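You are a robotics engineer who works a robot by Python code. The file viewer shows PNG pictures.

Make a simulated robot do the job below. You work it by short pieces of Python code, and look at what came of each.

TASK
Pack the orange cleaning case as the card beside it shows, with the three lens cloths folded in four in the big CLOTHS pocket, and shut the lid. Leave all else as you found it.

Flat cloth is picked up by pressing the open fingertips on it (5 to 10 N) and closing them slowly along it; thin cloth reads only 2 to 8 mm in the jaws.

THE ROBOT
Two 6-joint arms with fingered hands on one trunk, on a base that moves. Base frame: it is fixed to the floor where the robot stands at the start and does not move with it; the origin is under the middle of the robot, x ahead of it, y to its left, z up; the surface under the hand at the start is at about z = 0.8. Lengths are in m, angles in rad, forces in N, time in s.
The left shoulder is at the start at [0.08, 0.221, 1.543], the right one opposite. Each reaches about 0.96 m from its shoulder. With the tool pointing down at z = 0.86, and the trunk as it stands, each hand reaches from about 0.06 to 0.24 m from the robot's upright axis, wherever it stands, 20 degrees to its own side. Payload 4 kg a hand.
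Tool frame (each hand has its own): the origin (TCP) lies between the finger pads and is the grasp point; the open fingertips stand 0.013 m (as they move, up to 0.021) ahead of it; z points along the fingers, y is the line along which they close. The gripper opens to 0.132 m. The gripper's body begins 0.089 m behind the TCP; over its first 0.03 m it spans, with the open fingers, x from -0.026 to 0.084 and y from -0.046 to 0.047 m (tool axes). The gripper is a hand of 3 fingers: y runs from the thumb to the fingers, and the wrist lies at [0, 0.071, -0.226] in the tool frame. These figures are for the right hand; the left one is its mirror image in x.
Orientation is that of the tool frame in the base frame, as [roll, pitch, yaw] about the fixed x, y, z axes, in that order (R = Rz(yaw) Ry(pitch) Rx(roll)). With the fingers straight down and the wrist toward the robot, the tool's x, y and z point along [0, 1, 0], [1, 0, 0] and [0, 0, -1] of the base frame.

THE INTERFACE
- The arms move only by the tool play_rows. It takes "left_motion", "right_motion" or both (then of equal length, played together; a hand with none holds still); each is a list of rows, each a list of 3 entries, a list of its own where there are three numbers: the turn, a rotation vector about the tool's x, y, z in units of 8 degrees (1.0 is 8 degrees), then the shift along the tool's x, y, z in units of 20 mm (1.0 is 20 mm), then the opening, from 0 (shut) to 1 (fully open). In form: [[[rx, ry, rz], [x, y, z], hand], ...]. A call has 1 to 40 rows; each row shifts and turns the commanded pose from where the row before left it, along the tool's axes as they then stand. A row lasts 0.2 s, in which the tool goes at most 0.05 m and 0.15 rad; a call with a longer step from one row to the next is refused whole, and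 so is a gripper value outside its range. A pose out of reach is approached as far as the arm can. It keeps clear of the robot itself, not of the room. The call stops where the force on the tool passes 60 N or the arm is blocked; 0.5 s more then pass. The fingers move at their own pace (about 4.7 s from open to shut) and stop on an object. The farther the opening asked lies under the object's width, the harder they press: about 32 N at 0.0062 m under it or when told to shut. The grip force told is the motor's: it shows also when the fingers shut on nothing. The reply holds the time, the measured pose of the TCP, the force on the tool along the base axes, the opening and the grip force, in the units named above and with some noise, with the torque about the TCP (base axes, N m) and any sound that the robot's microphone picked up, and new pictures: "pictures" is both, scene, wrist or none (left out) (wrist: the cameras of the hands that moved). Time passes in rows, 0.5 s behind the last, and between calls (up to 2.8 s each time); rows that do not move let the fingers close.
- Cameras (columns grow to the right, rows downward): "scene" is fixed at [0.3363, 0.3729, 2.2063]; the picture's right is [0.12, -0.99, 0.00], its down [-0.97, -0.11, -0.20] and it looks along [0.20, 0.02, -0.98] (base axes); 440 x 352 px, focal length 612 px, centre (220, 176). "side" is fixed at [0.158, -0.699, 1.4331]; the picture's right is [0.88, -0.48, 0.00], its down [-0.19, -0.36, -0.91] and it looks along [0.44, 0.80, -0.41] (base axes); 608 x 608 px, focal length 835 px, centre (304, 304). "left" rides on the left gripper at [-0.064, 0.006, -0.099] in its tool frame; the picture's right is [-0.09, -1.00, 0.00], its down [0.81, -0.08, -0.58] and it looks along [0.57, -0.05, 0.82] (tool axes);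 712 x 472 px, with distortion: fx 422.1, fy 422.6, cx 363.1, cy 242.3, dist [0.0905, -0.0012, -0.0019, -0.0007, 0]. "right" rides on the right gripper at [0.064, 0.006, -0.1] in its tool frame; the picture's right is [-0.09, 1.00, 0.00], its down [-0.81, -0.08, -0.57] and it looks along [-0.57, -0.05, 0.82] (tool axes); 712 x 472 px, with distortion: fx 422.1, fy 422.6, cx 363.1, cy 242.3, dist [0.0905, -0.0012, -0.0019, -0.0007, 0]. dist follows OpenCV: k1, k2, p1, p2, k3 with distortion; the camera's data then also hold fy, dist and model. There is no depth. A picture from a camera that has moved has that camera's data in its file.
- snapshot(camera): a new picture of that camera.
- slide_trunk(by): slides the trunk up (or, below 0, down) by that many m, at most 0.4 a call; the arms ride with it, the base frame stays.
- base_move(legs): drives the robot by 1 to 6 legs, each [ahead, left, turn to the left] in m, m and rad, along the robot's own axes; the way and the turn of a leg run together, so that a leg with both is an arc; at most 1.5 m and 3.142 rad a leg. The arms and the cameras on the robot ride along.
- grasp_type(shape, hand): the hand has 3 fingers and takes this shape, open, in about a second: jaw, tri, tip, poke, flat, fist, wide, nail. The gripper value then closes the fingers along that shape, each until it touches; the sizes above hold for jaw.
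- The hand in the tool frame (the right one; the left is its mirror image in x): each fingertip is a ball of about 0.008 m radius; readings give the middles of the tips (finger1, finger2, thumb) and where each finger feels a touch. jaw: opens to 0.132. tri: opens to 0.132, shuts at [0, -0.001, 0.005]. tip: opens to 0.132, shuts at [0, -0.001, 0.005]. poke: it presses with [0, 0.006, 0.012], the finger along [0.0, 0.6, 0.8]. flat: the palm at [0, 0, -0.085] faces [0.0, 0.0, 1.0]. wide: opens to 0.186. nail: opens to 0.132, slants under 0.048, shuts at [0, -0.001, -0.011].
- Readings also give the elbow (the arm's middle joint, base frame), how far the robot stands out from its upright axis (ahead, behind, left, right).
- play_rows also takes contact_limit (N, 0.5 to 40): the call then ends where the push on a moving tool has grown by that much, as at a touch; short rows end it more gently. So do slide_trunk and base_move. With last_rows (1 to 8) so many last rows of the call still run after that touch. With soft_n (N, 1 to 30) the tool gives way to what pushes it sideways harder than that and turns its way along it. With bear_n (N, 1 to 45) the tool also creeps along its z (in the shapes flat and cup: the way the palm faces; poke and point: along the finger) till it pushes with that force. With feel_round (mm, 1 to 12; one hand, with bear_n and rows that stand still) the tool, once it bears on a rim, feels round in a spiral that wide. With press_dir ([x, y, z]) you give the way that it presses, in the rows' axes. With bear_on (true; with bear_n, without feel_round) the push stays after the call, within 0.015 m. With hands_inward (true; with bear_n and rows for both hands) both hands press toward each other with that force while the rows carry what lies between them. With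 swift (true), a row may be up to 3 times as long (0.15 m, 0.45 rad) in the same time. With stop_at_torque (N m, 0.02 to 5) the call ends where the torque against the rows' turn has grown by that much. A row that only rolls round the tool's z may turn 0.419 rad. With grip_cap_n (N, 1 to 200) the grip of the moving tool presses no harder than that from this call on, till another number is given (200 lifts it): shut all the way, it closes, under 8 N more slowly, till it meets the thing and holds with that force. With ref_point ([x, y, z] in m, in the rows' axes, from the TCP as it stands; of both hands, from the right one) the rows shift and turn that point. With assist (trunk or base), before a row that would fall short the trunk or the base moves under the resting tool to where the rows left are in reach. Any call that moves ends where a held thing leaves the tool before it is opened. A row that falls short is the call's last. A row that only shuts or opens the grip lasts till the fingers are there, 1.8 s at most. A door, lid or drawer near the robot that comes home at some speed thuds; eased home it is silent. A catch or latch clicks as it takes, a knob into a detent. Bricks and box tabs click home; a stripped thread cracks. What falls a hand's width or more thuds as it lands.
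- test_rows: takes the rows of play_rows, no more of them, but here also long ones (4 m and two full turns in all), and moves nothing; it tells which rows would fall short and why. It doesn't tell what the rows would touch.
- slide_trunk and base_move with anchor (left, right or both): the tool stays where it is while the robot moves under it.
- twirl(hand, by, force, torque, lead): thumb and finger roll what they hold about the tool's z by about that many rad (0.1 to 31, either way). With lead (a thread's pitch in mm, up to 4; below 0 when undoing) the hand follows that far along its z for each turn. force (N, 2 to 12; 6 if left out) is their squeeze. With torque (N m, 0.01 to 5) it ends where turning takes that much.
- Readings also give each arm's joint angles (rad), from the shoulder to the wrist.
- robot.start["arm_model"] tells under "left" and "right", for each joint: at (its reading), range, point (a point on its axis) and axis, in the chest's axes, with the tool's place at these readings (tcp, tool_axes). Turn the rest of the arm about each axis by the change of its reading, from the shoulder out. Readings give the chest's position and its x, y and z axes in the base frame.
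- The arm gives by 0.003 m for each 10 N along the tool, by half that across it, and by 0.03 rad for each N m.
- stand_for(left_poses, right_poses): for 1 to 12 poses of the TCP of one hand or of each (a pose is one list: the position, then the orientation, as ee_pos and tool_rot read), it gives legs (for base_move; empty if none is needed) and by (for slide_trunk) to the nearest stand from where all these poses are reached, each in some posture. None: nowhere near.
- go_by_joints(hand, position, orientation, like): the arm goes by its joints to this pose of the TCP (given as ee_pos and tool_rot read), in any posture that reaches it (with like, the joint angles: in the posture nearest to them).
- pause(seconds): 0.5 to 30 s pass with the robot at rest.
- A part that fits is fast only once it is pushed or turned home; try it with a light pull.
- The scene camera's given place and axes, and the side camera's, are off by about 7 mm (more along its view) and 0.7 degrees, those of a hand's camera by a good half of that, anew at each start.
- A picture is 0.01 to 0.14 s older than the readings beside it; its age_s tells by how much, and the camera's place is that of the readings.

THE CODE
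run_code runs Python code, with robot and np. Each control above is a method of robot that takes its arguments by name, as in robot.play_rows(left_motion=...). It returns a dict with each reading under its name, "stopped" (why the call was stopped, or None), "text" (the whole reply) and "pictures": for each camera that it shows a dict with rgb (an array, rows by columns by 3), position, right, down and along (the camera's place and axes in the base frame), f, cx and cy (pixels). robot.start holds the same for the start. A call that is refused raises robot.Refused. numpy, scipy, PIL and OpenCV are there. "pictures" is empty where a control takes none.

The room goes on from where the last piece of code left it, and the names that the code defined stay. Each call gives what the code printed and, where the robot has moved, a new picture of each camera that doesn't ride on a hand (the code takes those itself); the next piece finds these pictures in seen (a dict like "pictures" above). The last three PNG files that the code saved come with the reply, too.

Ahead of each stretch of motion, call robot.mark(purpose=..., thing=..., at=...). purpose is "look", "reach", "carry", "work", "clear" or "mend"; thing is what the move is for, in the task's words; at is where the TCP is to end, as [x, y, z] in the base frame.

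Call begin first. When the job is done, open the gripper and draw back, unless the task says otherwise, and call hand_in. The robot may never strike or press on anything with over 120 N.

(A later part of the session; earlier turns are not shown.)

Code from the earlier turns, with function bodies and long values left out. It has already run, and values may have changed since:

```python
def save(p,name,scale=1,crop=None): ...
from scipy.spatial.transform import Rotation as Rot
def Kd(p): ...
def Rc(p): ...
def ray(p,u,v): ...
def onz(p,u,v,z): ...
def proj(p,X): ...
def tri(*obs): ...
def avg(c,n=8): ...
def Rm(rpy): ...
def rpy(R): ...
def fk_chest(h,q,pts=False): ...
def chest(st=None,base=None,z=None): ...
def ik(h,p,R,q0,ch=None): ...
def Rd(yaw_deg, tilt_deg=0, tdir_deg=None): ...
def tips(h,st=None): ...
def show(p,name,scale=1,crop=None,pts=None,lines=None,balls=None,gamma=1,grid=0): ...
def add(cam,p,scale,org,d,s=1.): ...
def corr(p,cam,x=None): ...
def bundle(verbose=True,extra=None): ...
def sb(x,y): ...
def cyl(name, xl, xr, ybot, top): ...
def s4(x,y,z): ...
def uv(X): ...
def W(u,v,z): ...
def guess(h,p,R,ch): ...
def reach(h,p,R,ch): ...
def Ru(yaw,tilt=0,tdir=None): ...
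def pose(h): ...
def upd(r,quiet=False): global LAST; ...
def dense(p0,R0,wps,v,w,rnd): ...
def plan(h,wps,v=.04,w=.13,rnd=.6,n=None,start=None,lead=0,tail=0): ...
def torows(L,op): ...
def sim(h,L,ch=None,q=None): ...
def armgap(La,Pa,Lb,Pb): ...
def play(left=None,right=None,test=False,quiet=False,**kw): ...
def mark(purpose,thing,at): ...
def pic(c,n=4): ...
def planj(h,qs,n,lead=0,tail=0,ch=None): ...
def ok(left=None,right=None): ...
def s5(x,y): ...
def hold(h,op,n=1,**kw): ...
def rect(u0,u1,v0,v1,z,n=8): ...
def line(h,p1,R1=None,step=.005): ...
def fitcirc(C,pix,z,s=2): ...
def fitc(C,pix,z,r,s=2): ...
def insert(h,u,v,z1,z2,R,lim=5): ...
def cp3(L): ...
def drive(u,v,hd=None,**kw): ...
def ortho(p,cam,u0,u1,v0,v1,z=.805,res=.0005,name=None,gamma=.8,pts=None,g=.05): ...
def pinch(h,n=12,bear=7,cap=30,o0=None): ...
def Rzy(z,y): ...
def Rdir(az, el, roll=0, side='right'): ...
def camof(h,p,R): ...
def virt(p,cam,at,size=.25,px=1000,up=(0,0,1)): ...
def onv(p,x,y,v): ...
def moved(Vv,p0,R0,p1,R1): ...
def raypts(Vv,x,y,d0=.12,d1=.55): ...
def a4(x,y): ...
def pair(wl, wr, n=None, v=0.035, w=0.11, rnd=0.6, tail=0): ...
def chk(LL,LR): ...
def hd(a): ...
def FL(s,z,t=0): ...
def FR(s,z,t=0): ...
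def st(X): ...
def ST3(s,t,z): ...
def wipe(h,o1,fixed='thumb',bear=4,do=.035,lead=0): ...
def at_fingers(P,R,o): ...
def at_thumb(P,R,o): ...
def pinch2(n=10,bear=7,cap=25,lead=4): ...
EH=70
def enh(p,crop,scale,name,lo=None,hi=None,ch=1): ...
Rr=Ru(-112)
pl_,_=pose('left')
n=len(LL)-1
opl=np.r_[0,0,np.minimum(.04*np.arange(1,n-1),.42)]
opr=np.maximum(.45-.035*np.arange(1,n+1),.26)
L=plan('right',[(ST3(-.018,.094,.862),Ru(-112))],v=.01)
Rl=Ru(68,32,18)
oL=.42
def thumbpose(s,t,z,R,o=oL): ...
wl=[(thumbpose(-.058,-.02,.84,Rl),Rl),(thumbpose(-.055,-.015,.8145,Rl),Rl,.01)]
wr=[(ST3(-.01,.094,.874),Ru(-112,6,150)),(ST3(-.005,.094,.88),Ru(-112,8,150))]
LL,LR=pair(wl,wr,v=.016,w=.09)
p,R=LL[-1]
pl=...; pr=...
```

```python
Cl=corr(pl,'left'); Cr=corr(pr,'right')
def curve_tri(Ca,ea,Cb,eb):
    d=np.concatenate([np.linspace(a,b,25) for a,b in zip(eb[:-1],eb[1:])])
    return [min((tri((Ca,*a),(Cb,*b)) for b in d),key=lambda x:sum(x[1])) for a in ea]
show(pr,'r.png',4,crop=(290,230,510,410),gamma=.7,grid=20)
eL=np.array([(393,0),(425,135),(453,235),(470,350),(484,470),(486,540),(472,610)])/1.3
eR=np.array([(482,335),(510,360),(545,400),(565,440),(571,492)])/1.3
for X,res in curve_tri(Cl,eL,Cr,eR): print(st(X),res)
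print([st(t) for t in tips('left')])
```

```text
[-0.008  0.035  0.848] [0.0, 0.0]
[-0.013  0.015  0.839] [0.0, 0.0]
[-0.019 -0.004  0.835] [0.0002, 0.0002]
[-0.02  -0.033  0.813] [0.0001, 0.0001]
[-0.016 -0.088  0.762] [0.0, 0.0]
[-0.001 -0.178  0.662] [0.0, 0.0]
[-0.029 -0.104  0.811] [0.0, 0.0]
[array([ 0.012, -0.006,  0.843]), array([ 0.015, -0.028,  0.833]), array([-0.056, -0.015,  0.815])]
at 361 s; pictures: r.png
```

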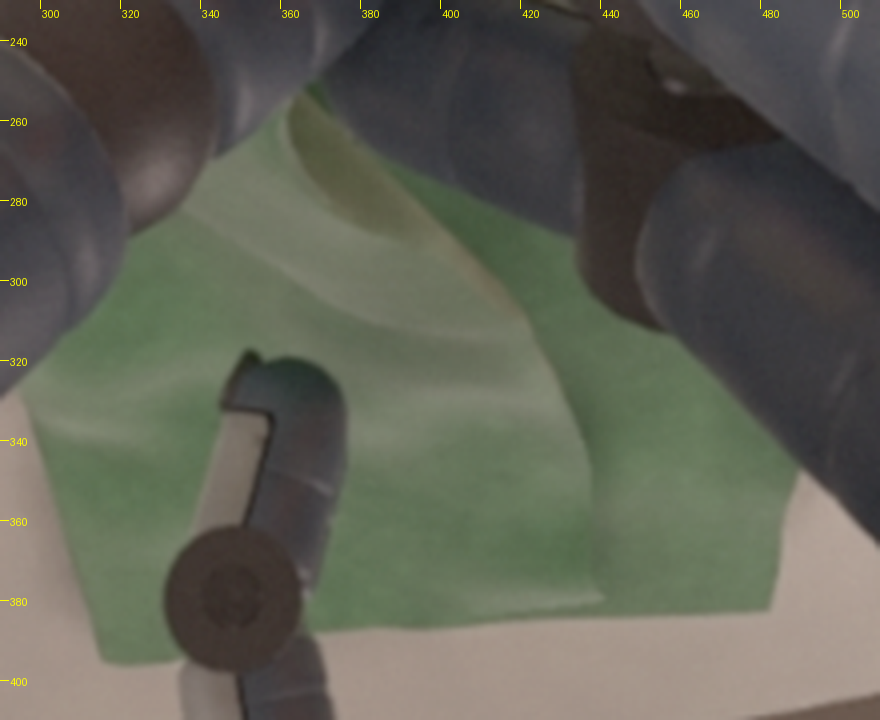

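```python
R2=Ru(68,22,40)
way=[(-.04,-.006,.8135,Rl),(-.004,-.006,.8135,Rl),(-.006,-.05,.8135,Ru(68,27,28)),(-.009,-.108,.8135,R2)]
T=plan('left',[(ST3(s,t,z),R) for s,t,z,R in way],v=.011,start=(pose('left')[0]+pose('left')[1]@np.array([0,-.009-oL*.066,.004]),pose('left')[1]))
ops=np.interp(np.arange(len(T)),[0,5,len(T)-1],[oL,oL,.28])
L=[(at_thumb(P,R,o),R) for (P,R),o in zip(T,ops)]; sim('left',L)
if ok((L,ops[1:])):
    mark('mend','green lens cloth',L[-1][0])
    r=play(left=(L,ops[1:]))
    pr=pic('right',3); show(pr,'r.png',1.3,gamma=.7); pl=pic('left',3); show(pl,'l.png',1.3,gamma=.6)
```

```text
left rows 17 maxerr 0.0000 minmargin 0.54 at 17 min elbow 1.58 q [-0.41 -0.12  0.    1.75  0.36 -1.46  1.52]
t 368.2 stopped: None
  left xyz [0.1708 1.0996 0.826 ] uv [0.4282 1.0271 0.826 ] yaw 70.0 z [ 0.224  0.3   -0.927] F [0.7, 0.0, 0.3] w 0.0366 g 0.0
  right xyz [0.3702 1.0561 0.8796] uv [0.6114 0.9373 0.8796] yaw -112.0 z [-0.124  0.04  -0.991] F [0.7, 0.5, -0.5] w 0.0 g 14.9
  | left joints allow a turn about the tool's z of: [0.873, -1.222]
at 369 s; pictures: scene, side, r.png, l.png
```

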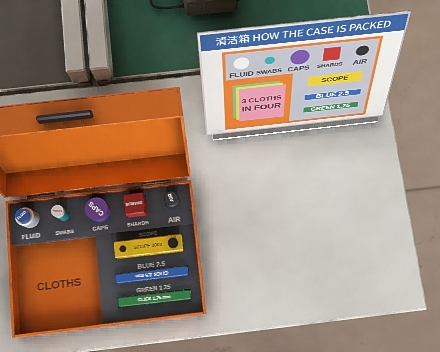

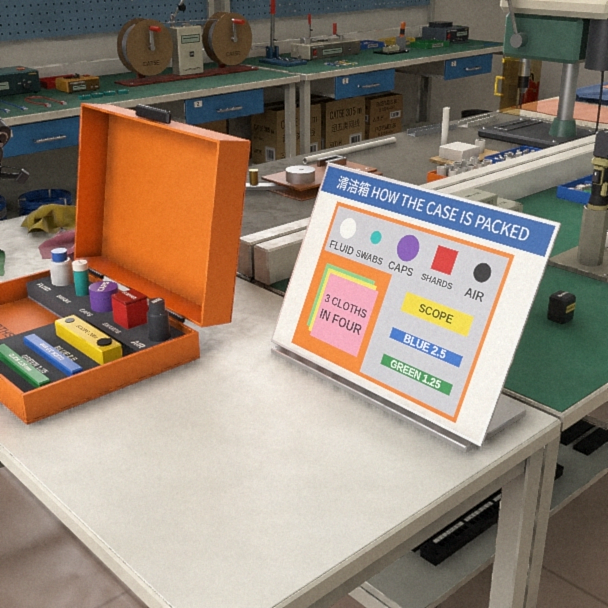

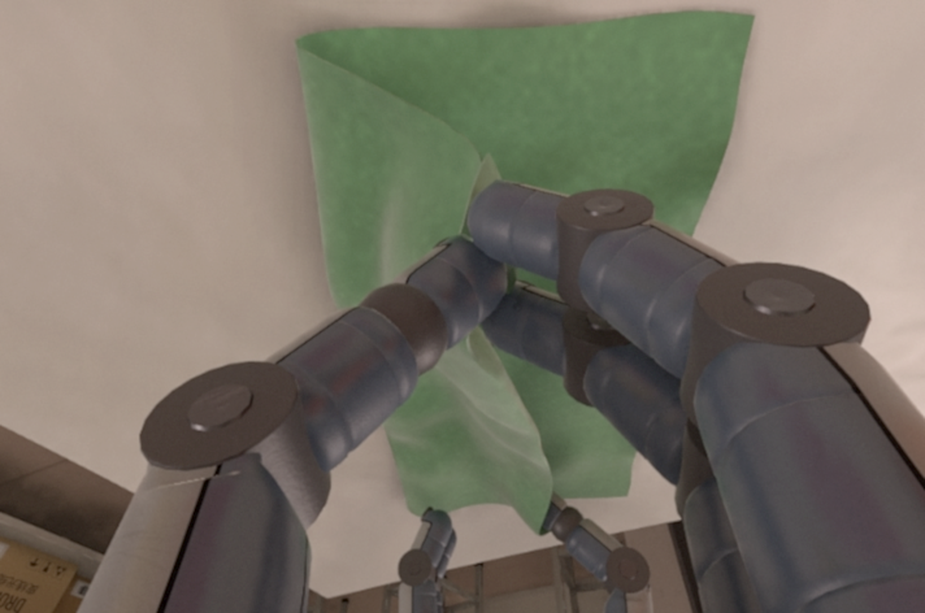

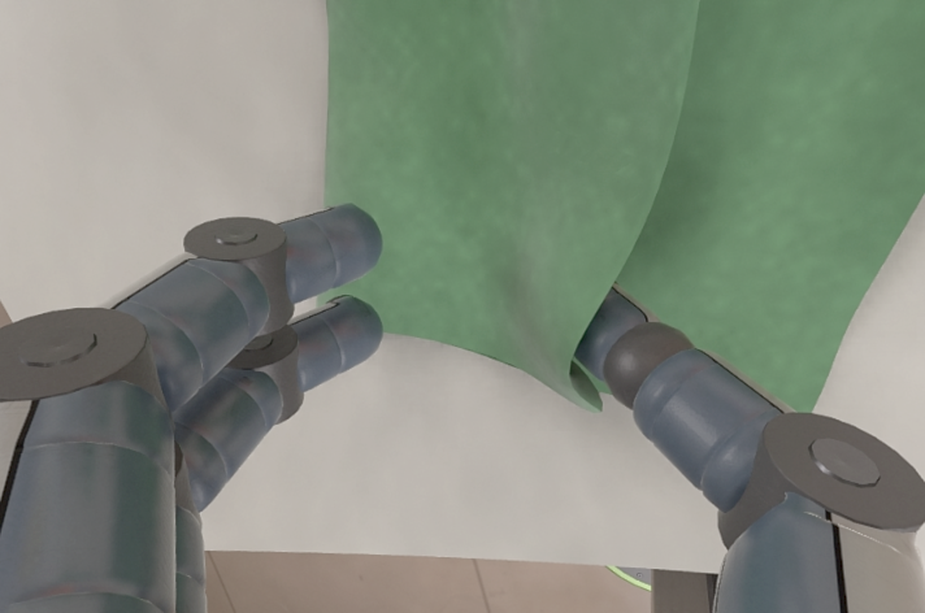

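```python
p,R=pose('left'); P=p+R@np.array([0,-.009-.28*.066,.004]); op=np.r_[np.linspace(.28,0,8)[1:],0,0]
L=[(p,R)]+[(at_thumb(P+[0,0,.002],R,o),R) for o in op]
play(left=(L,op),grip_cap_n=15)
pl=pic('left',2); show(pl,'l0.png',1,gamma=.6)
wl=[(ST3(-.047,-.110,.826),Ru(68,22,50))]; wr=[(ST3(-.045,.092,.84),Ru(-112,22,-110))]
LL,LR=pair(wl,wr,v=.01,w=.08); chk(LL,LR)
if ok(LL,LR):
    mark('work','green lens cloth',LL[-1][0])
    r=play(LL,LR)
    pr=pic('right',3); show(pr,'r.png',1.3,gamma=.7); pl=pic('left',3); show(pl,'l.png',1.3,gamma=.6)
```

```text
t 372.8 stopped: None
  left xyz [0.1688 1.0821 0.8223] uv [0.422  1.0106 0.8223] yaw 70.0 z [ 0.226  0.3   -0.927] F [0.2, 0.5, -0.3] w 0.0 g 15.4
  right xyz [0.3702 1.0561 0.8796] uv [0.6114 0.9373 0.8796] yaw -112.0 z [-0.124  0.04  -0.991] F [0.5, 0.4, -0.7] w 0.0 g 15.1
  | left_mean force: [0.19, 0.59, -0.23]
  | right_mean force: [0.57, 0.41, -0.66]
  | left joints allow a turn about the tool's z of: [1.047, -1.047]
left rows 9 maxerr 0.0000 minmargin 0.55 at 9 min elbow 1.70 q [-0.6  -0.06  0.    1.7   0.31 -1.46  1.73]
right rows 9 maxerr 0.0000 minmargin 0.74 at 4 min elbow 0.95 q [-0.35  0.52  0.    0.95  0.23 -1.25  2.26]
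armgap 0.135 tcp dist 0.202..0.211
t 375.6 stopped: None
  left xyz [0.1633 1.0373 0.826 ] uv [0.406  0.9684 0.826 ] yaw 69.6 z [ 0.164  0.338 -0.927] F [0.2, 0.1, -0.4] w 0.0 g 14.6
  right xyz [0.3635 1.018  0.8402] uv [0.5958 0.9019 0.8402] yaw -112.2 z [-0.046 -0.371 -0.927] F [0.5, -0.1, -1.0] w 0.0 g 15.2
  | left joints allow a turn about the tool's z of: [0.698, -1.047]
  | right joints allow a turn about the tool's z of: [0.524, -0.873]
at 377 s; pictures: scene, side, l0.png, r.png, l.png
```

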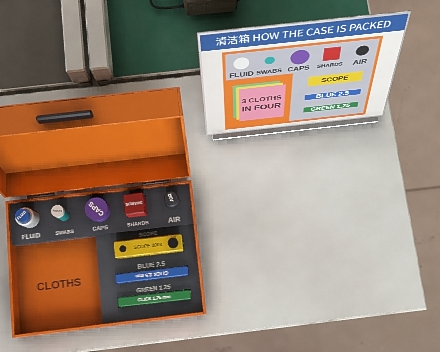

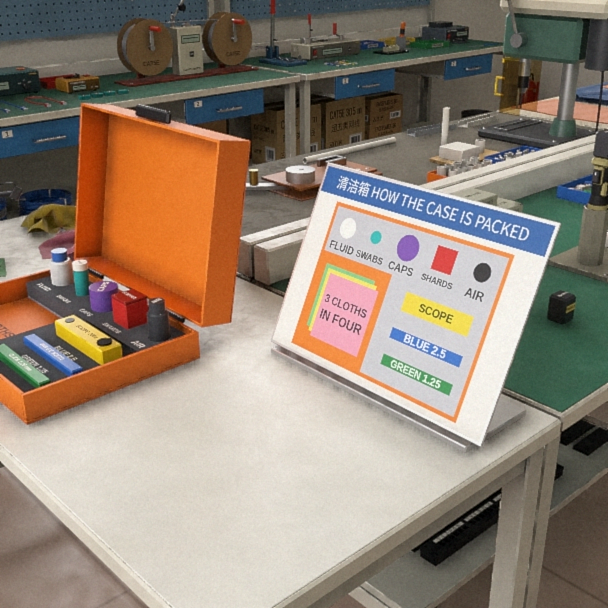

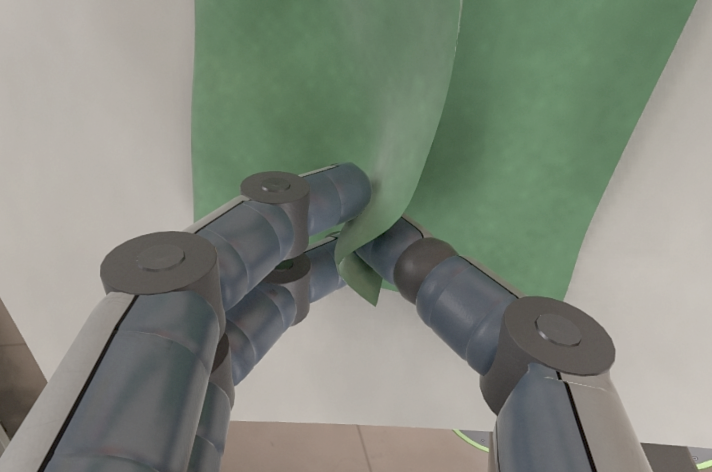

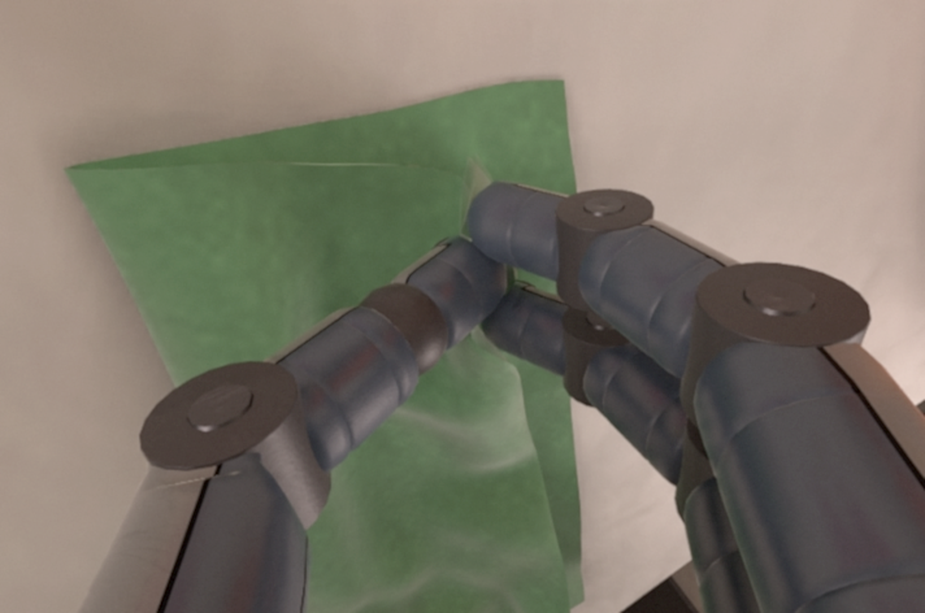

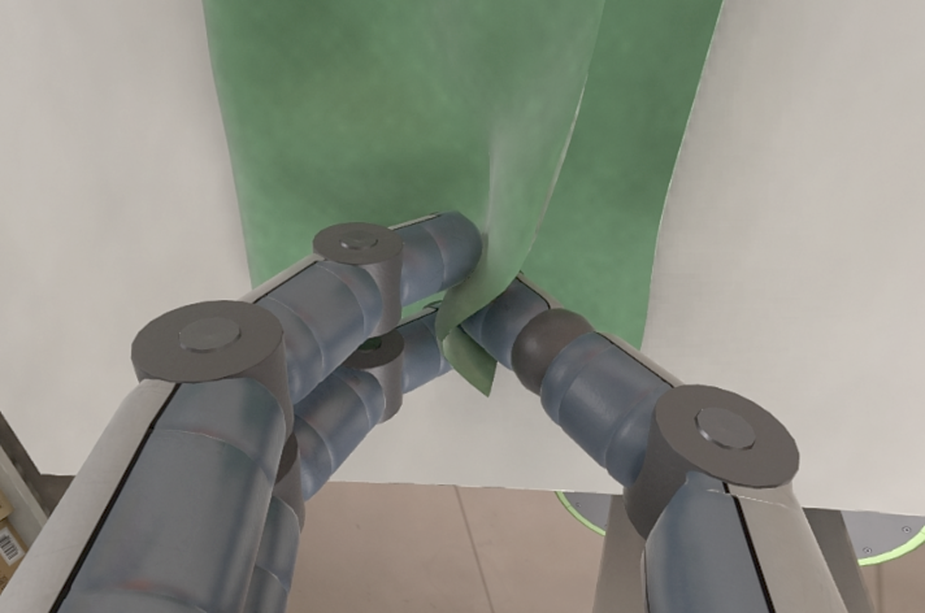

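```python
Cl=corr(pl,'left'); Cr=corr(pr,'right')
print('hands',st(pose('left')[0]),st(pose('right')[0]))
print('R corner',st(onz(Cr,564/1.3,80/1.3,.803)),st(onz(Cr,582/1.3,598/1.3,.803)),'fold',st(onz(Cr,66/1.3,168/1.3,.807)),st(onz(Cr,175/1.3,385/1.3,.81)))
print('L edge',st(onz(Cl,643/1.3,345/1.3,.803)),st(onz(Cl,722/1.3,2/1.3,.803)),'fold',st(onz(Cl,252/1.3,287/1.3,.81)),st(onz(Cl,204/1.3,3/1.3,.81)))
print('top edge',[st(onz(Cl,x/1.3,y/1.3,.83)) for x,y in ((490,395),(545,215),(603,3))],st(onz(Cr,472/1.3,158/1.3,.825)),st(onz(Cr,522/1.3,390/1.3,.825)))
```

```text
hands [-0.047 -0.11   0.826] [-0.044  0.092  0.84 ]
R corner [-0.086  0.116  0.803] [-0.084 -0.134  0.803] fold [0.021 0.123 0.807] [0.025 0.071 0.81 ]
L edge [-0.086 -0.121  0.803] [-0.083 -0.05   0.803] fold [ 0.024 -0.13   0.81 ] [ 0.027 -0.06   0.81 ]
top edge [array([-0.056, -0.129,  0.83 ]), array([-0.062, -0.085,  0.83 ]), array([-0.066, -0.052,  0.83 ])] [-0.052  0.112  0.825] [-0.057  0.042  0.825]
at 377 s; pictures: none, as the robot has not moved
```

```python
pl_,Rl_=pose('left'); pr_,Rr_=pose('right'); E3=W(*hd(EH-1),0)
op=np.linspace(0,.36,10)[1:]
LL=[(pl_,Rl_)]+[(pl_-E3*(o*.066+.012*o/.36)+[0,0,.005*o/.36],Rl_) for o in op]; LR=[(pr_,Rr_)]+[(pr_-E3*(o*.066+.006*o/.36)+[0,0,.008*o/.36],Rr_) for o in op]
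print(st(LL[-1][0]+Rl_@[0,-.033,.004]))
mark('clear','green lens cloth',LL[-1][0]+[0,0,.08])
r=play((LL,op),(LR,op))
pl=pic('left',2); show(pl,'l.png',1.3,gamma=.6); pr=pic('right',2); show(pr,'r.png',1.3,gamma=.7)
```

```text
[-0.112 -0.11   0.816]
t 378.9 stopped: None
  left xyz [0.1589 1.0021 0.831 ] uv [0.3933 0.9353 0.831 ] yaw 69.6 z [ 0.164  0.338 -0.927] F [0.1, 1.0, 0.3] w 0.0462 g 0.1
  right xyz [0.3603 0.9878 0.8481] uv [0.5855 0.8733 0.8481] yaw -112.2 z [-0.044 -0.372 -0.927] F [0.2, 0.0, -0.1] w 0.0472 g 0.0
  | left joints allow a turn about the tool's z of: [0.524, -0.873]
  | right joints allow a turn about the tool's z of: [0.698, -1.047]
at 379 s; pictures: scene, side, l.png, r.png
```

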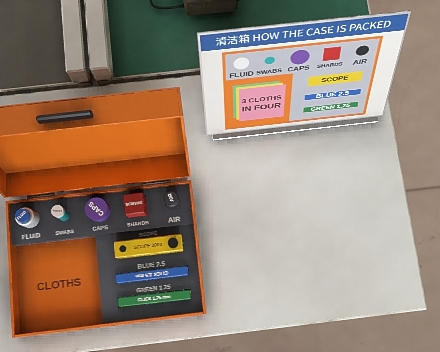

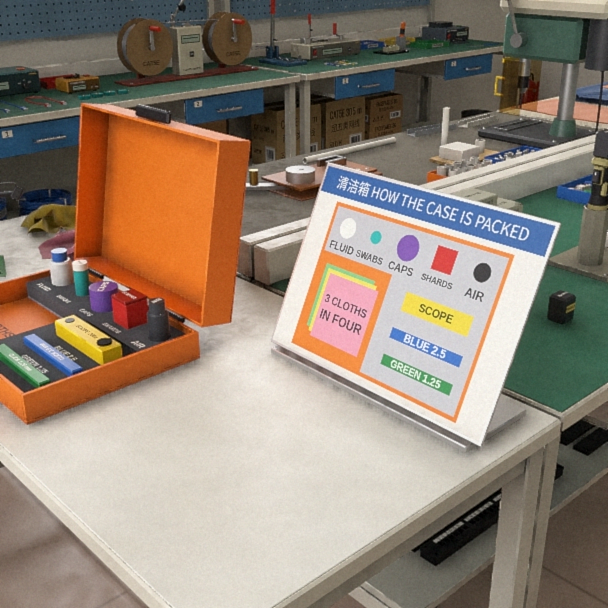

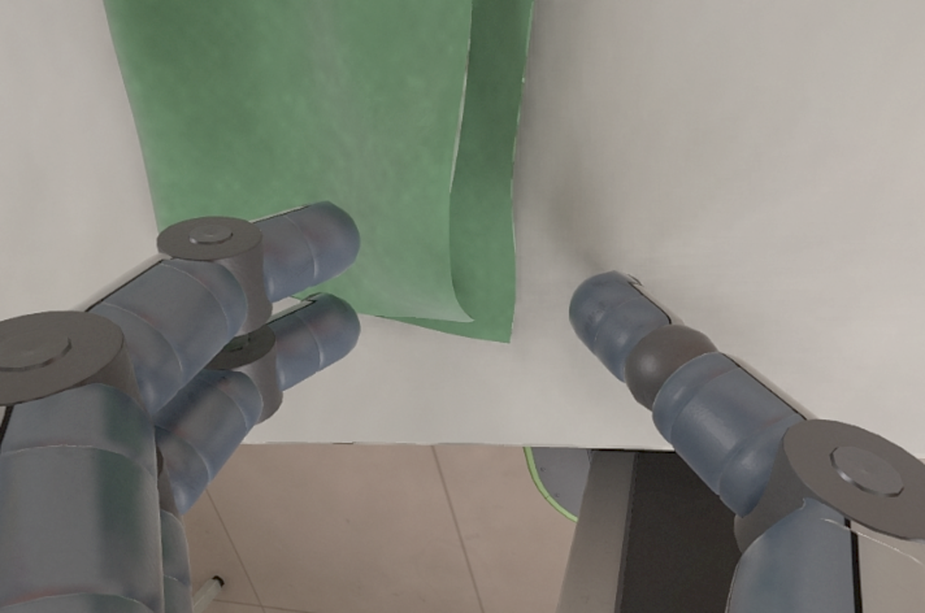

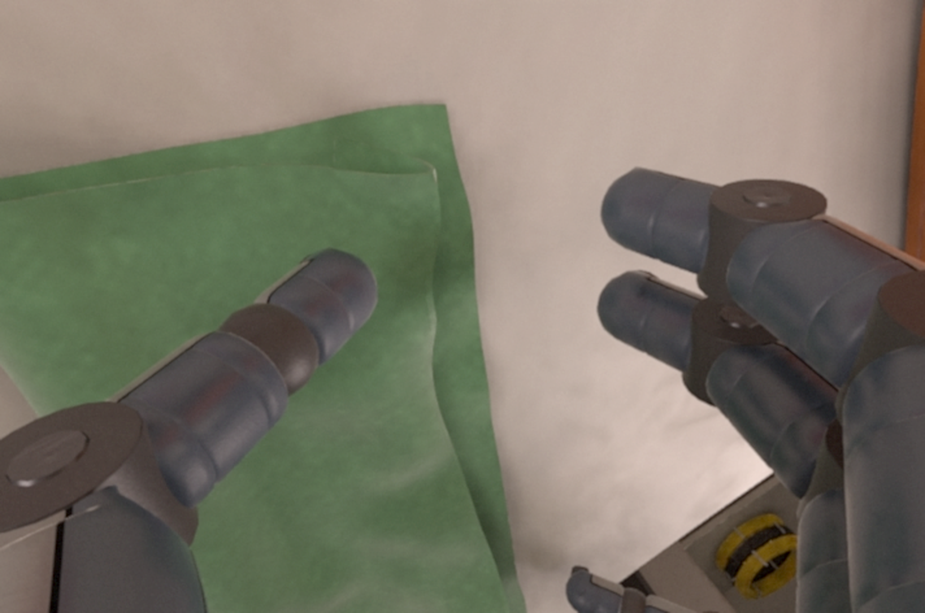

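```python
ch=chest(); M=ST3(-.03,-.011,.817); print(uv(M))
print([(y,round(float(reach('right',M,Ru(y),ch)[1]),2)) for y in (-10,-21,-30,-40)],[(y,round(float(reach('left',M,Ru(y),ch)[1]),2)) for y in (140,150,159)])
pl_,Rl_=pose('left'); pr_,Rr_=pose('right')
wl=[(pl_+[0,0,.05],Rl_,.015),(W(.46,1.07,.98),Ru(80,30,15)),(W(.58,1.13,1.02),Ru(90,40,0))]
wr=[(pr_+[0,0,.045],Rr_,.015),(W(.55,.90,.915),Ru(-65,8,-60)),(M+[0,0,.075],Ru(-21,10,-21))]
LL,LR=pair(wl,wr,v=.03,w=.12); chk(LL,LR); print(ok(LL,LR))
```

```text
[0.5044 0.9506 0.817 ]
[(-10, 0.03), (-21, 0.09), (-30, 0.14), (-40, 0.21)] [(140, 0.21), (150, -0.05), (159, 0.01)]
left rows 20 maxerr 0.0000 minmargin 0.36 at 12 min elbow 1.68 q [ 0.09 -0.01  0.    2.03  0.77 -1.44  1.34]
right rows 20 maxerr 0.0000 minmargin -0.06 at 20 min elbow 1.09 q [-0.44  0.33  0.    1.39  0.42 -2.06  0.95]
armgap 0.111 tcp dist 0.185..0.233
right hand would fall short: row 18, 19 (row 18: joint 5 at its end (1 is at the shoulder); short by 0.01 m and 0.122 rad; no clear posture reaches the last pose from here; it does with the base 0.45 m ahead and 0.0 to the left; it does with the tool turned by [0.262, -0.035, 0.052] rad about the base axes; with assist the robot looks for a place from which the rows are in reach)
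left fingertips at the last pose, as now bent (base frame): [[0.3, 1.269, 1.024], [0.282, 1.265, 1.007], [0.305, 1.204, 1.017]]
right fingertips at the last pose, as now bent (base frame): [[0.297, 1.051, 0.893], [0.294, 1.027, 0.893], [0.231, 1.047, 0.883]]
False
at 379 s; pictures: scene, side
```

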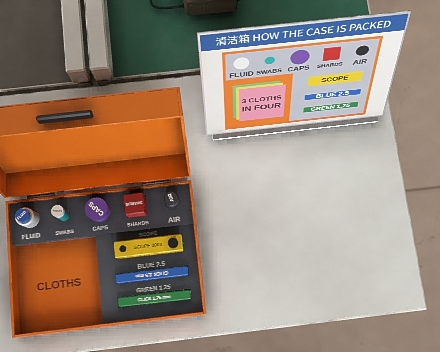

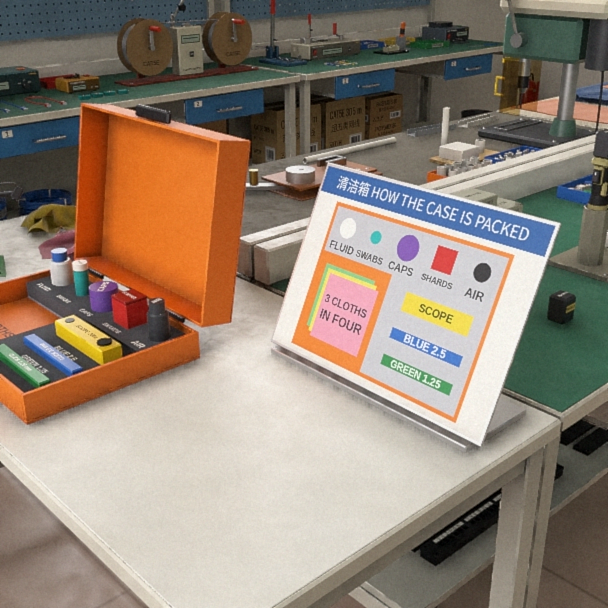

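```python
wl=[(pl_+[0,0,.05],Rl_,.015),(W(.45,1.10,.97),Ru(80,28,0)),(W(.58,1.13,1.02),Ru(90,40,0))]
wr=[(pr_+[0,0,.04],Ru(-108,18,-100),.015),(W(.56,.89,.905),Ru(-65,16,-50)),(M+[0,0,.07],Ru(-23,24,-23))]
LL,LR=pair(wl,wr,v=.03,w=.12); chk(LL,LR)
L2=plan('right',[(M+[0,0,.02],Ru(-21,5,-21)),(M,Ru(-21))],start=LR[-1],v=.012); sim('right',LR+L2[1:])
if ok(LL+[LL[-1]]*(len(L2)-1),LR+L2[1:]):
    mark('reach','green lens cloth',M)
    n=len(LL)-1
    r=play((LL,np.r_[[.36]*3,np.minimum(.36+.04*np.arange(n-3),.8)]),(LR,np.r_[[.36]*3,[.42]*(n-3)]))
    pl=pic('left',3); show(pl,'l.png',1.4,gamma=.7); pr=pic('right',3); show(pr,'r.png',1.3,gamma=.7)
    ortho(pr,'right',.35,.67,.80,1.12,z=.808,res=.0004,name='b.png',gamma=.8,pts=[uv(M)])
```

```text
left rows 19 maxerr 0.0000 minmargin 0.37 at 11 min elbow 1.68 q [ 0.09 -0.01  0.    2.03  0.77 -1.44  1.34]
right rows 19 maxerr 0.0000 minmargin 0.09 at 19 min elbow 1.09 q [-0.53  0.23  0.    1.53  0.24 -1.91  1.  ]
armgap 0.113 tcp dist 0.198..0.237
right rows 28 maxerr 0.0000 minmargin 0.06 at 24 min elbow 0.96 q [-0.38  0.45  0.    0.96  0.49 -1.92  0.81]
t 383.3 stopped: None
  left xyz [0.2952 1.2361 1.0189] uv [0.5815 1.13   1.0189] yaw 89.9 z [ 0.62   0.154 -0.769] F [-1.4, -0.8, 0.4] w 0.1081 g 0.1
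  right xyz [0.2624 1.0439 0.8869] uv [0.5038 0.9512 0.8869] yaw -22.7 z [ 0.397 -0.065 -0.916] F [0.3, -0.1, -0.6] w 0.0546 g 0.0
  | left joints allow a turn about the tool's z of: [1.047, -1.396]
  | right joints allow a turn about the tool's z of: [1.92, -0.175]
at 383 s; pictures: scene, side, l.png, r.png, b.png
```

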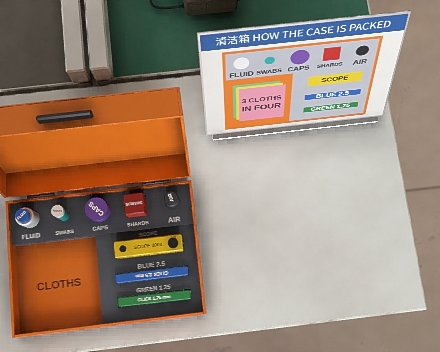

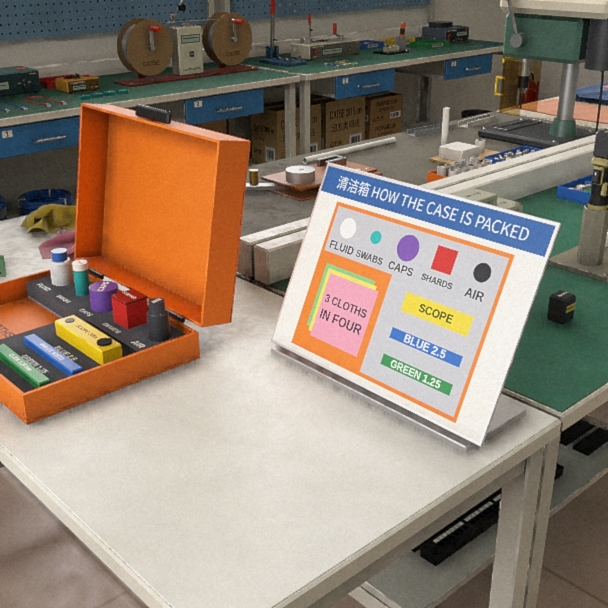

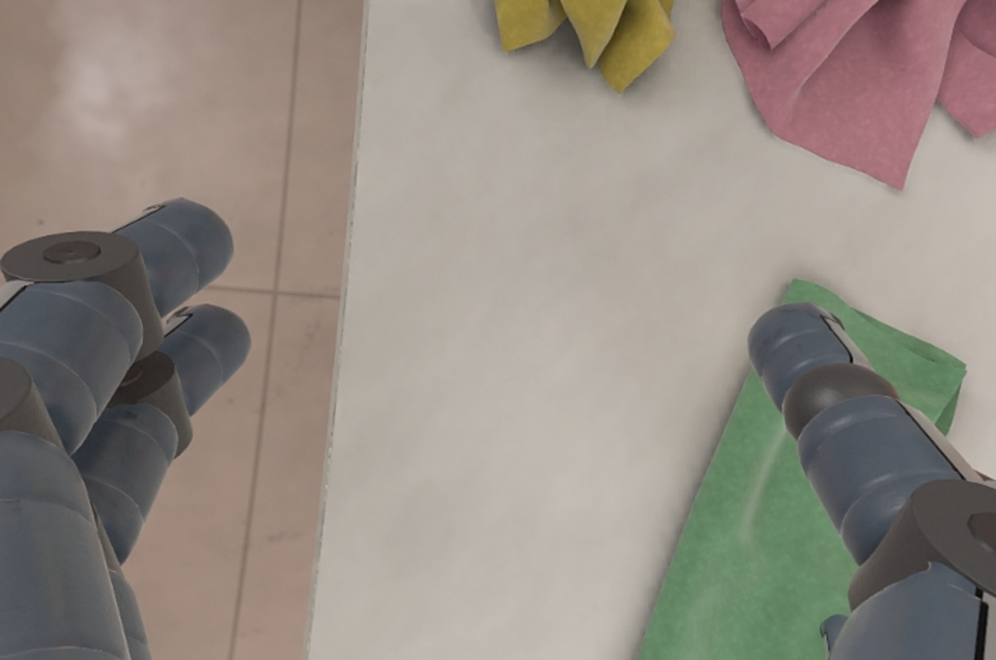

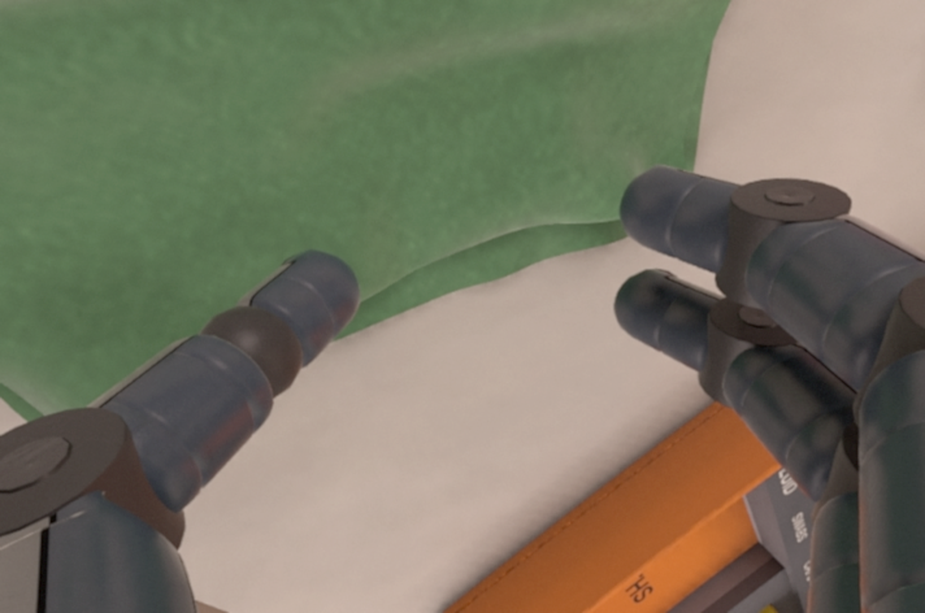

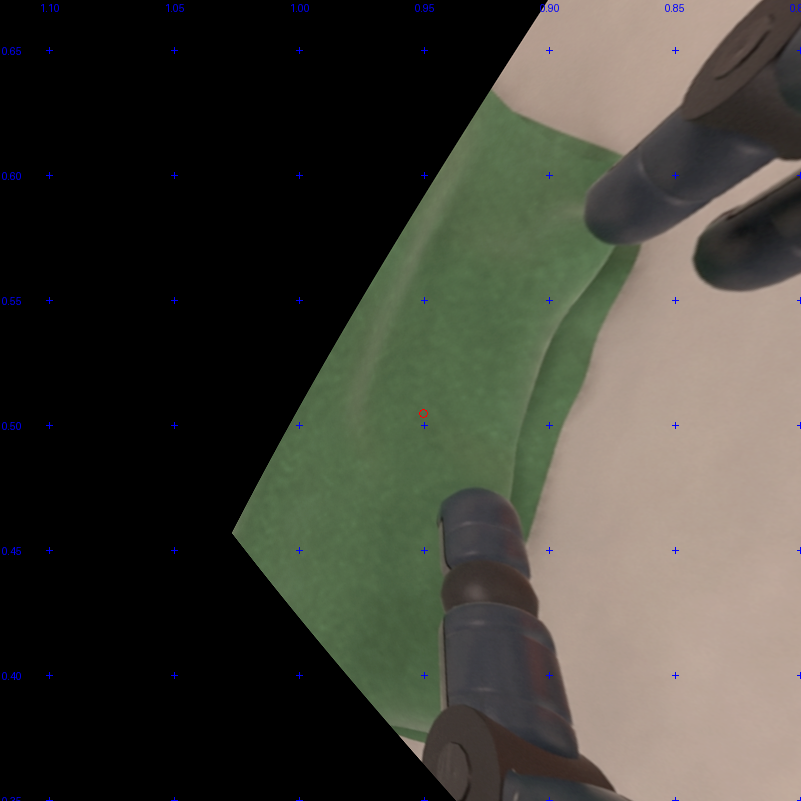

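```python
L=plan('right',[(M+[0,0,.02],Ru(-21,6,-21)),(M+[0,0,.002],Ru(-21),.01)],v=.015,w=.08)
if ok(right=L):
    play(right=L,quiet=True)
    r=pinch('right',n=12,bear=8,cap=30)
    pr=pic('right',3); show(pr,'r.png',1.3,gamma=.7); pl=pic('left',3); show(pl,'l.png',1.2,gamma=.7)
```

```text
t 392.6 stopped: None
  left xyz [0.2948 1.2356 1.0194] uv [0.581  1.1296 1.0194] yaw 89.9 z [ 0.62   0.154 -0.769] F [-0.5, 0.0, 0.0] w 0.1081 g 0.1
  right xyz [0.2646 1.0441 0.8124] uv [0.506  0.9508 0.8124] yaw -21.0 z [ 0.006 -0.001 -1.   ] F [1.5, -1.0, 7.7] w 0.0115 g 29.9
  | left_mean force: [-0.92, -0.31, 0.08]
  | right_mean force: [0.44, -0.77, 7.12]
  | right joints allow a turn about the tool's z of: [2.094, -0.524]
at 393 s; pictures: scene, side, r.png, l.png
```

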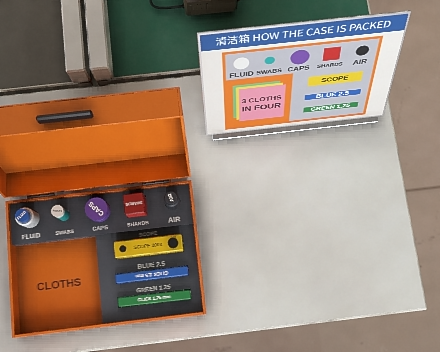

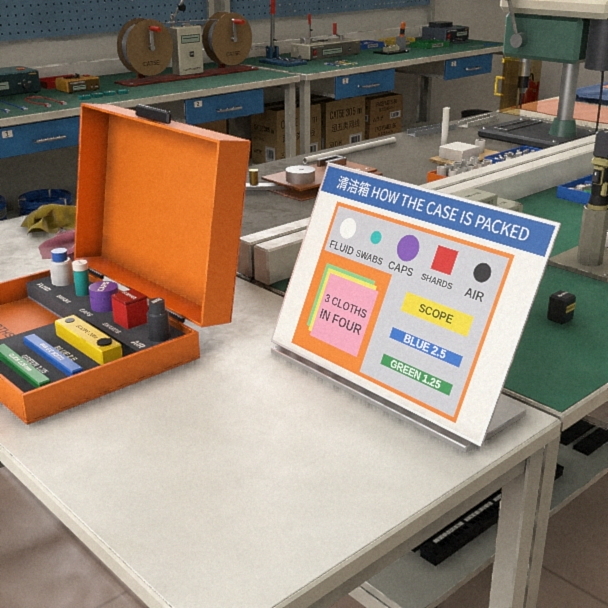

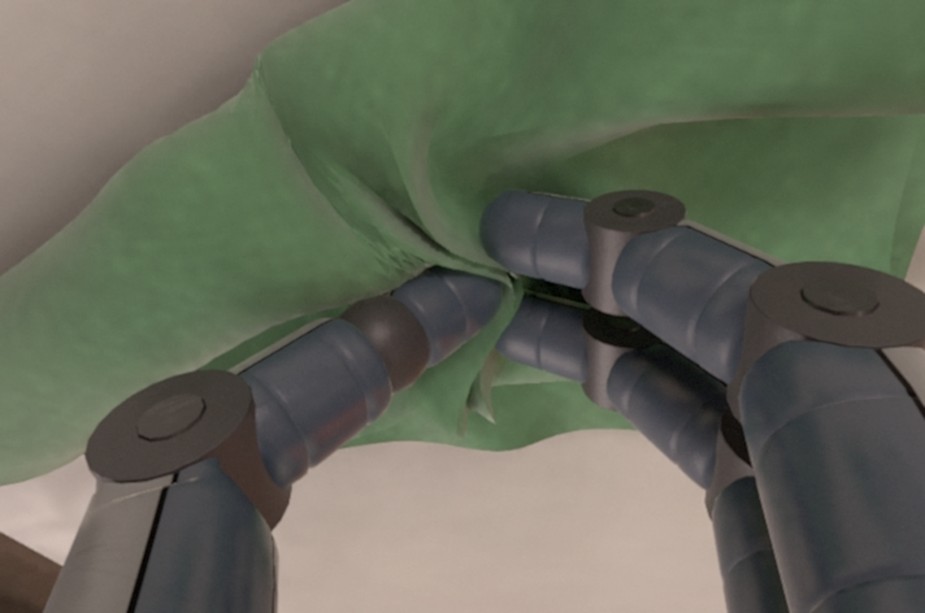

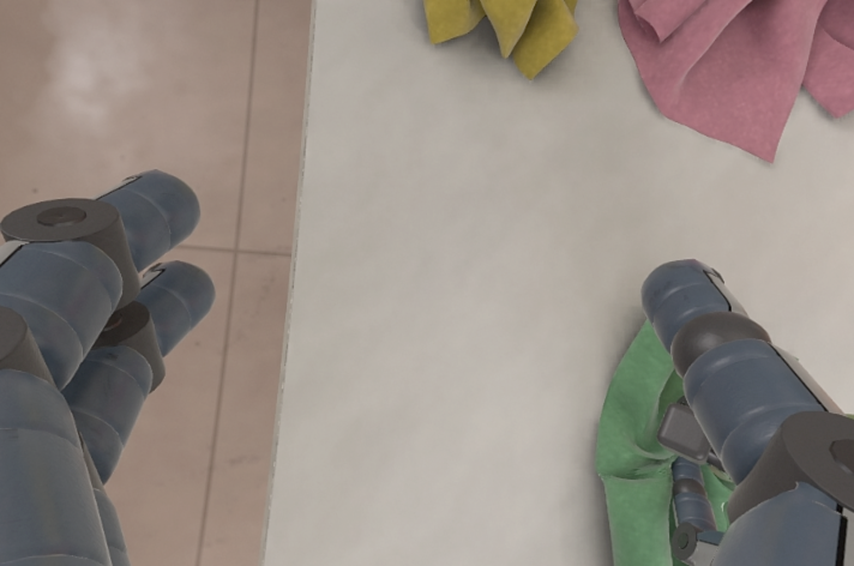

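```python
L=plan('right',[(W(.506,.948,.85),Ru(-24,12,-24),.015),(W(.505,.935,.91),Ru(-45,18,-30)),(W(.495,.90,.945),Ru(-80,5,-30))],v=.02,w=.1); sim('right',L)
if ok(right=L):
    mark('carry','green lens cloth',W(.483,.58,.836))
    r=play(right=L)
    pr=pic('right',3); show(pr,'r.png',1.3,gamma=.7); pl=pic('left',3); show(pl,'l.png',1.4,gamma=.7)
```

```text
right rows 16 maxerr 0.0000 minmargin 0.09 at 3 min elbow 0.94 q [-0.27  0.15  0.    1.78  0.64 -1.75  1.82]
t 396.3 stopped: None
  left xyz [0.2951 1.2355 1.0192] uv [0.5813 1.1294 1.0192] yaw 89.9 z [ 0.62   0.154 -0.769] F [-0.4, -0.3, -0.1] w 0.1081 g 0.1
  right xyz [0.2653 0.9912 0.9415] uv [0.4941 0.8993 0.9415] yaw -80.1 z [ 0.082 -0.023 -0.996] F [0.2, -0.1, -1.2] w 0.0089 g 29.8
  | right joints allow a turn about the tool's z of: [1.222, -0.349]
at 396 s; pictures: scene, side, r.png, l.png
```

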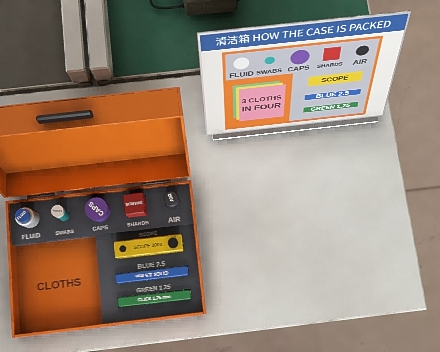

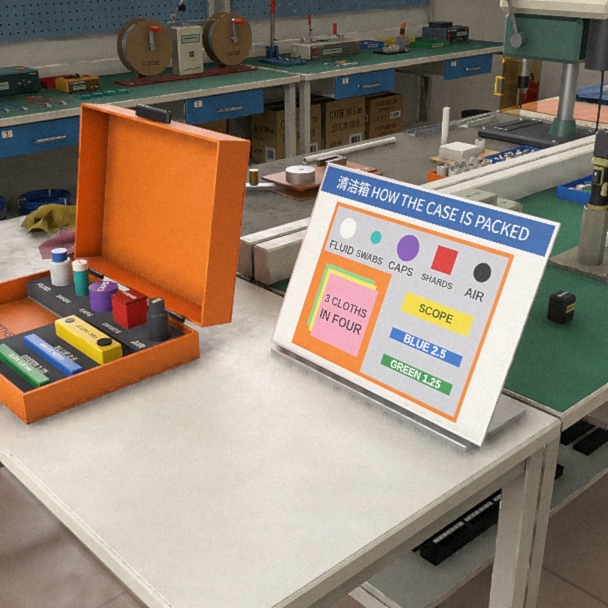

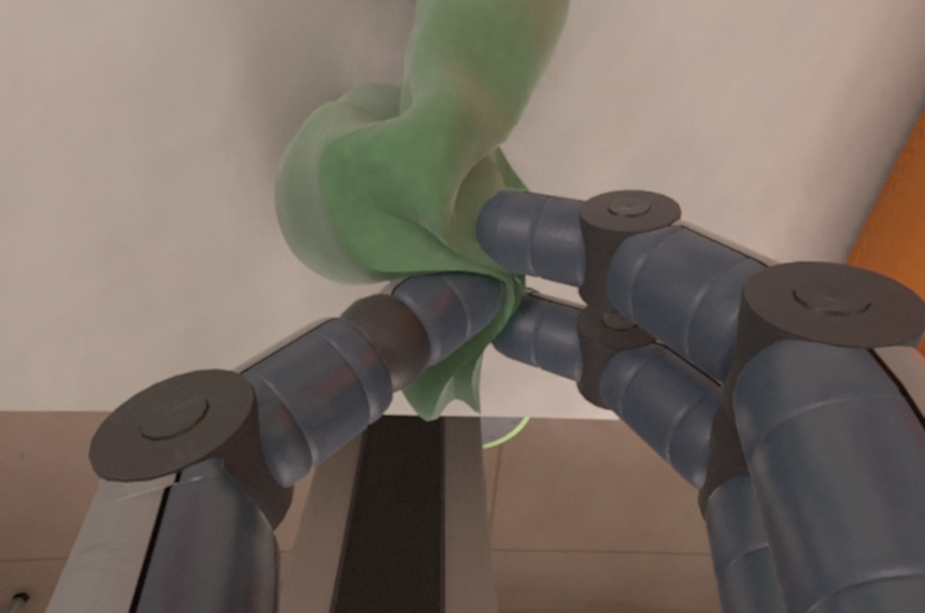

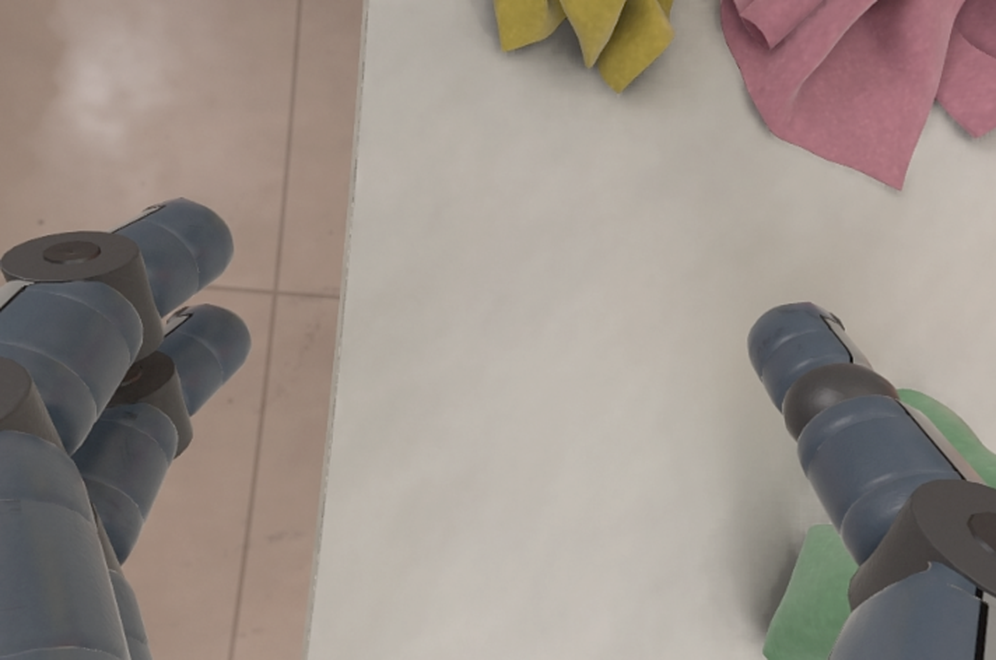

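```python
tgt=W(.53,.90,.90); best=[]
for yaw in (40,60,80):
  for tilt in (40,55,70):
    for td in (-30,-50,-70):
      for P in ((.52,1.12,.95),(.55,1.12,1.0)):
        R=Ru(yaw,tilt,td); q,m=reach('left',W(*P),R,chest())
        cam=W(*P)+R@np.array([-.064,.006,-.099]); d=R.T@(tgt-cam); al=d@[.57,-.05,.82]; x=363+422*(d@[-.09,-1,0])/al; y=242+422*(d@[.81,-.08,-.58])/al
        if m>.15 and 60<y<150 and 200<x<520: best.append((round(float(Rot.from_matrix(R@pose('left')[1].T).magnitude()),2),yaw,tilt,td,P,round(x),round(y),round(float(m),2)))
for b in sorted(best)[:8]: print(b)
```

```text
at 396 s; pictures: none, as the robot has not moved
```

```python
def campx(h,p,R,X):
    sg=-1 if h=='left' else 1; cam=p+R@np.array([sg*.064,.006,-.099]); d=R.T@(X-cam); al=d@[-sg*.57,-.05,.82]
    return np.array([363+422*(d@[-.09,sg*1.,0])/al,242+422*(d@[-sg*.81,-.08,-.58])/al,al])
best=[]
for yaw in (20,40,60,80,100):
  for tilt in (40,55,70,85):
    for td in (-30,-50,-70,-90):
      for P in ((.52,1.12,.95),(.55,1.12,1.0),(.6,1.1,1.0)):
        R=Ru(yaw,tilt,td); x,y,al=campx('left',W(*P),R,tgt)
        if 50<y<170 and 200<x<560:
            q,m=reach('left',W(*P),R,chest())
            if m>.1: best.append((round(float(Rot.from_matrix(R@pose('left')[1].T).magnitude()),2),yaw,tilt,td,P,round(x),round(y),round(float(m),2)))
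for b in sorted(best)[:10]: print(b)
```

```text
(0.86, 100, 40, -70, (0.52, 1.12, 0.95), 558, 155, 0.3)
(1.03, 100, 40, -90, (0.55, 1.12, 1.0), 488, 121, 0.2)
(1.03, 100, 55, -70, (0.52, 1.12, 0.95), 477, 144, 0.25)
(1.23, 100, 55, -90, (0.52, 1.12, 0.95), 485, 78, 0.15)
(1.23, 100, 55, -90, (0.55, 1.12, 1.0), 411, 92, 0.18)
(1.23, 100, 55, -90, (0.6, 1.1, 1.0), 380, 154, 0.24)
at 396 s; pictures: none, as the robot has not moved
```

```python
R=Ru(95,40,-68); P=W(.53,1.12,.985)
print([campx('left',P,R,X).round(2) for X in (tgt,W(.6,.9,.94),W(.44,.9,.94),W(.5,.9,.82))])
L=plan('left',[(P,R)],v=.03,w=.13); p_,R_=pose('right'); chk(L,[(p_,R_)]*len(L))
if ok(L):
    mark('look','green lens cloth',P)
    r=play(left=(L,.9))
    pl=pic('left',4); show(pl,'l.png',1.4,gamma=.7); show(virt(pl,'left',W(.52,.9,.89),size=.28,px=900),'v.png',gamma=.7)
```

```text
[array([520.92, 148.36,   0.31]), array([604.51,  46.18,   0.26]), array([541.79, 278.65,   0.32]), array([433.91, 165.39,   0.38])]
left rows 9 maxerr 0.0000 minmargin 0.25 at 9 min elbow 1.65 q [ 0.34  0.11  0.    1.65  1.41 -1.76  1.54]
right rows 9 maxerr 0.0000 minmargin 0.27 at 1 min elbow 1.78 q [-0.27  0.14  0.    1.78  0.64 -1.74  1.82]
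armgap 0.222 tcp dist 0.228..0.258
t 398.6 stopped: None
  left xyz [0.2471 1.2147 0.9851] uv [0.5297 1.1207 0.9851] yaw 90.1 z [ 0.379 -0.523 -0.764] F [0.0, -0.5, 0.2] w 0.1202 g 0.0
  right xyz [0.2651 0.9912 0.9413] uv [0.4939 0.8994 0.9413] yaw -80.1 z [ 0.082 -0.021 -0.996] F [0.2, 0.1, -1.0] w 0.0089 g 30.4
  | left joints allow a turn about the tool's z of: [0.349, -1.396]
at 399 s; pictures: scene, side, l.png, v.png
```

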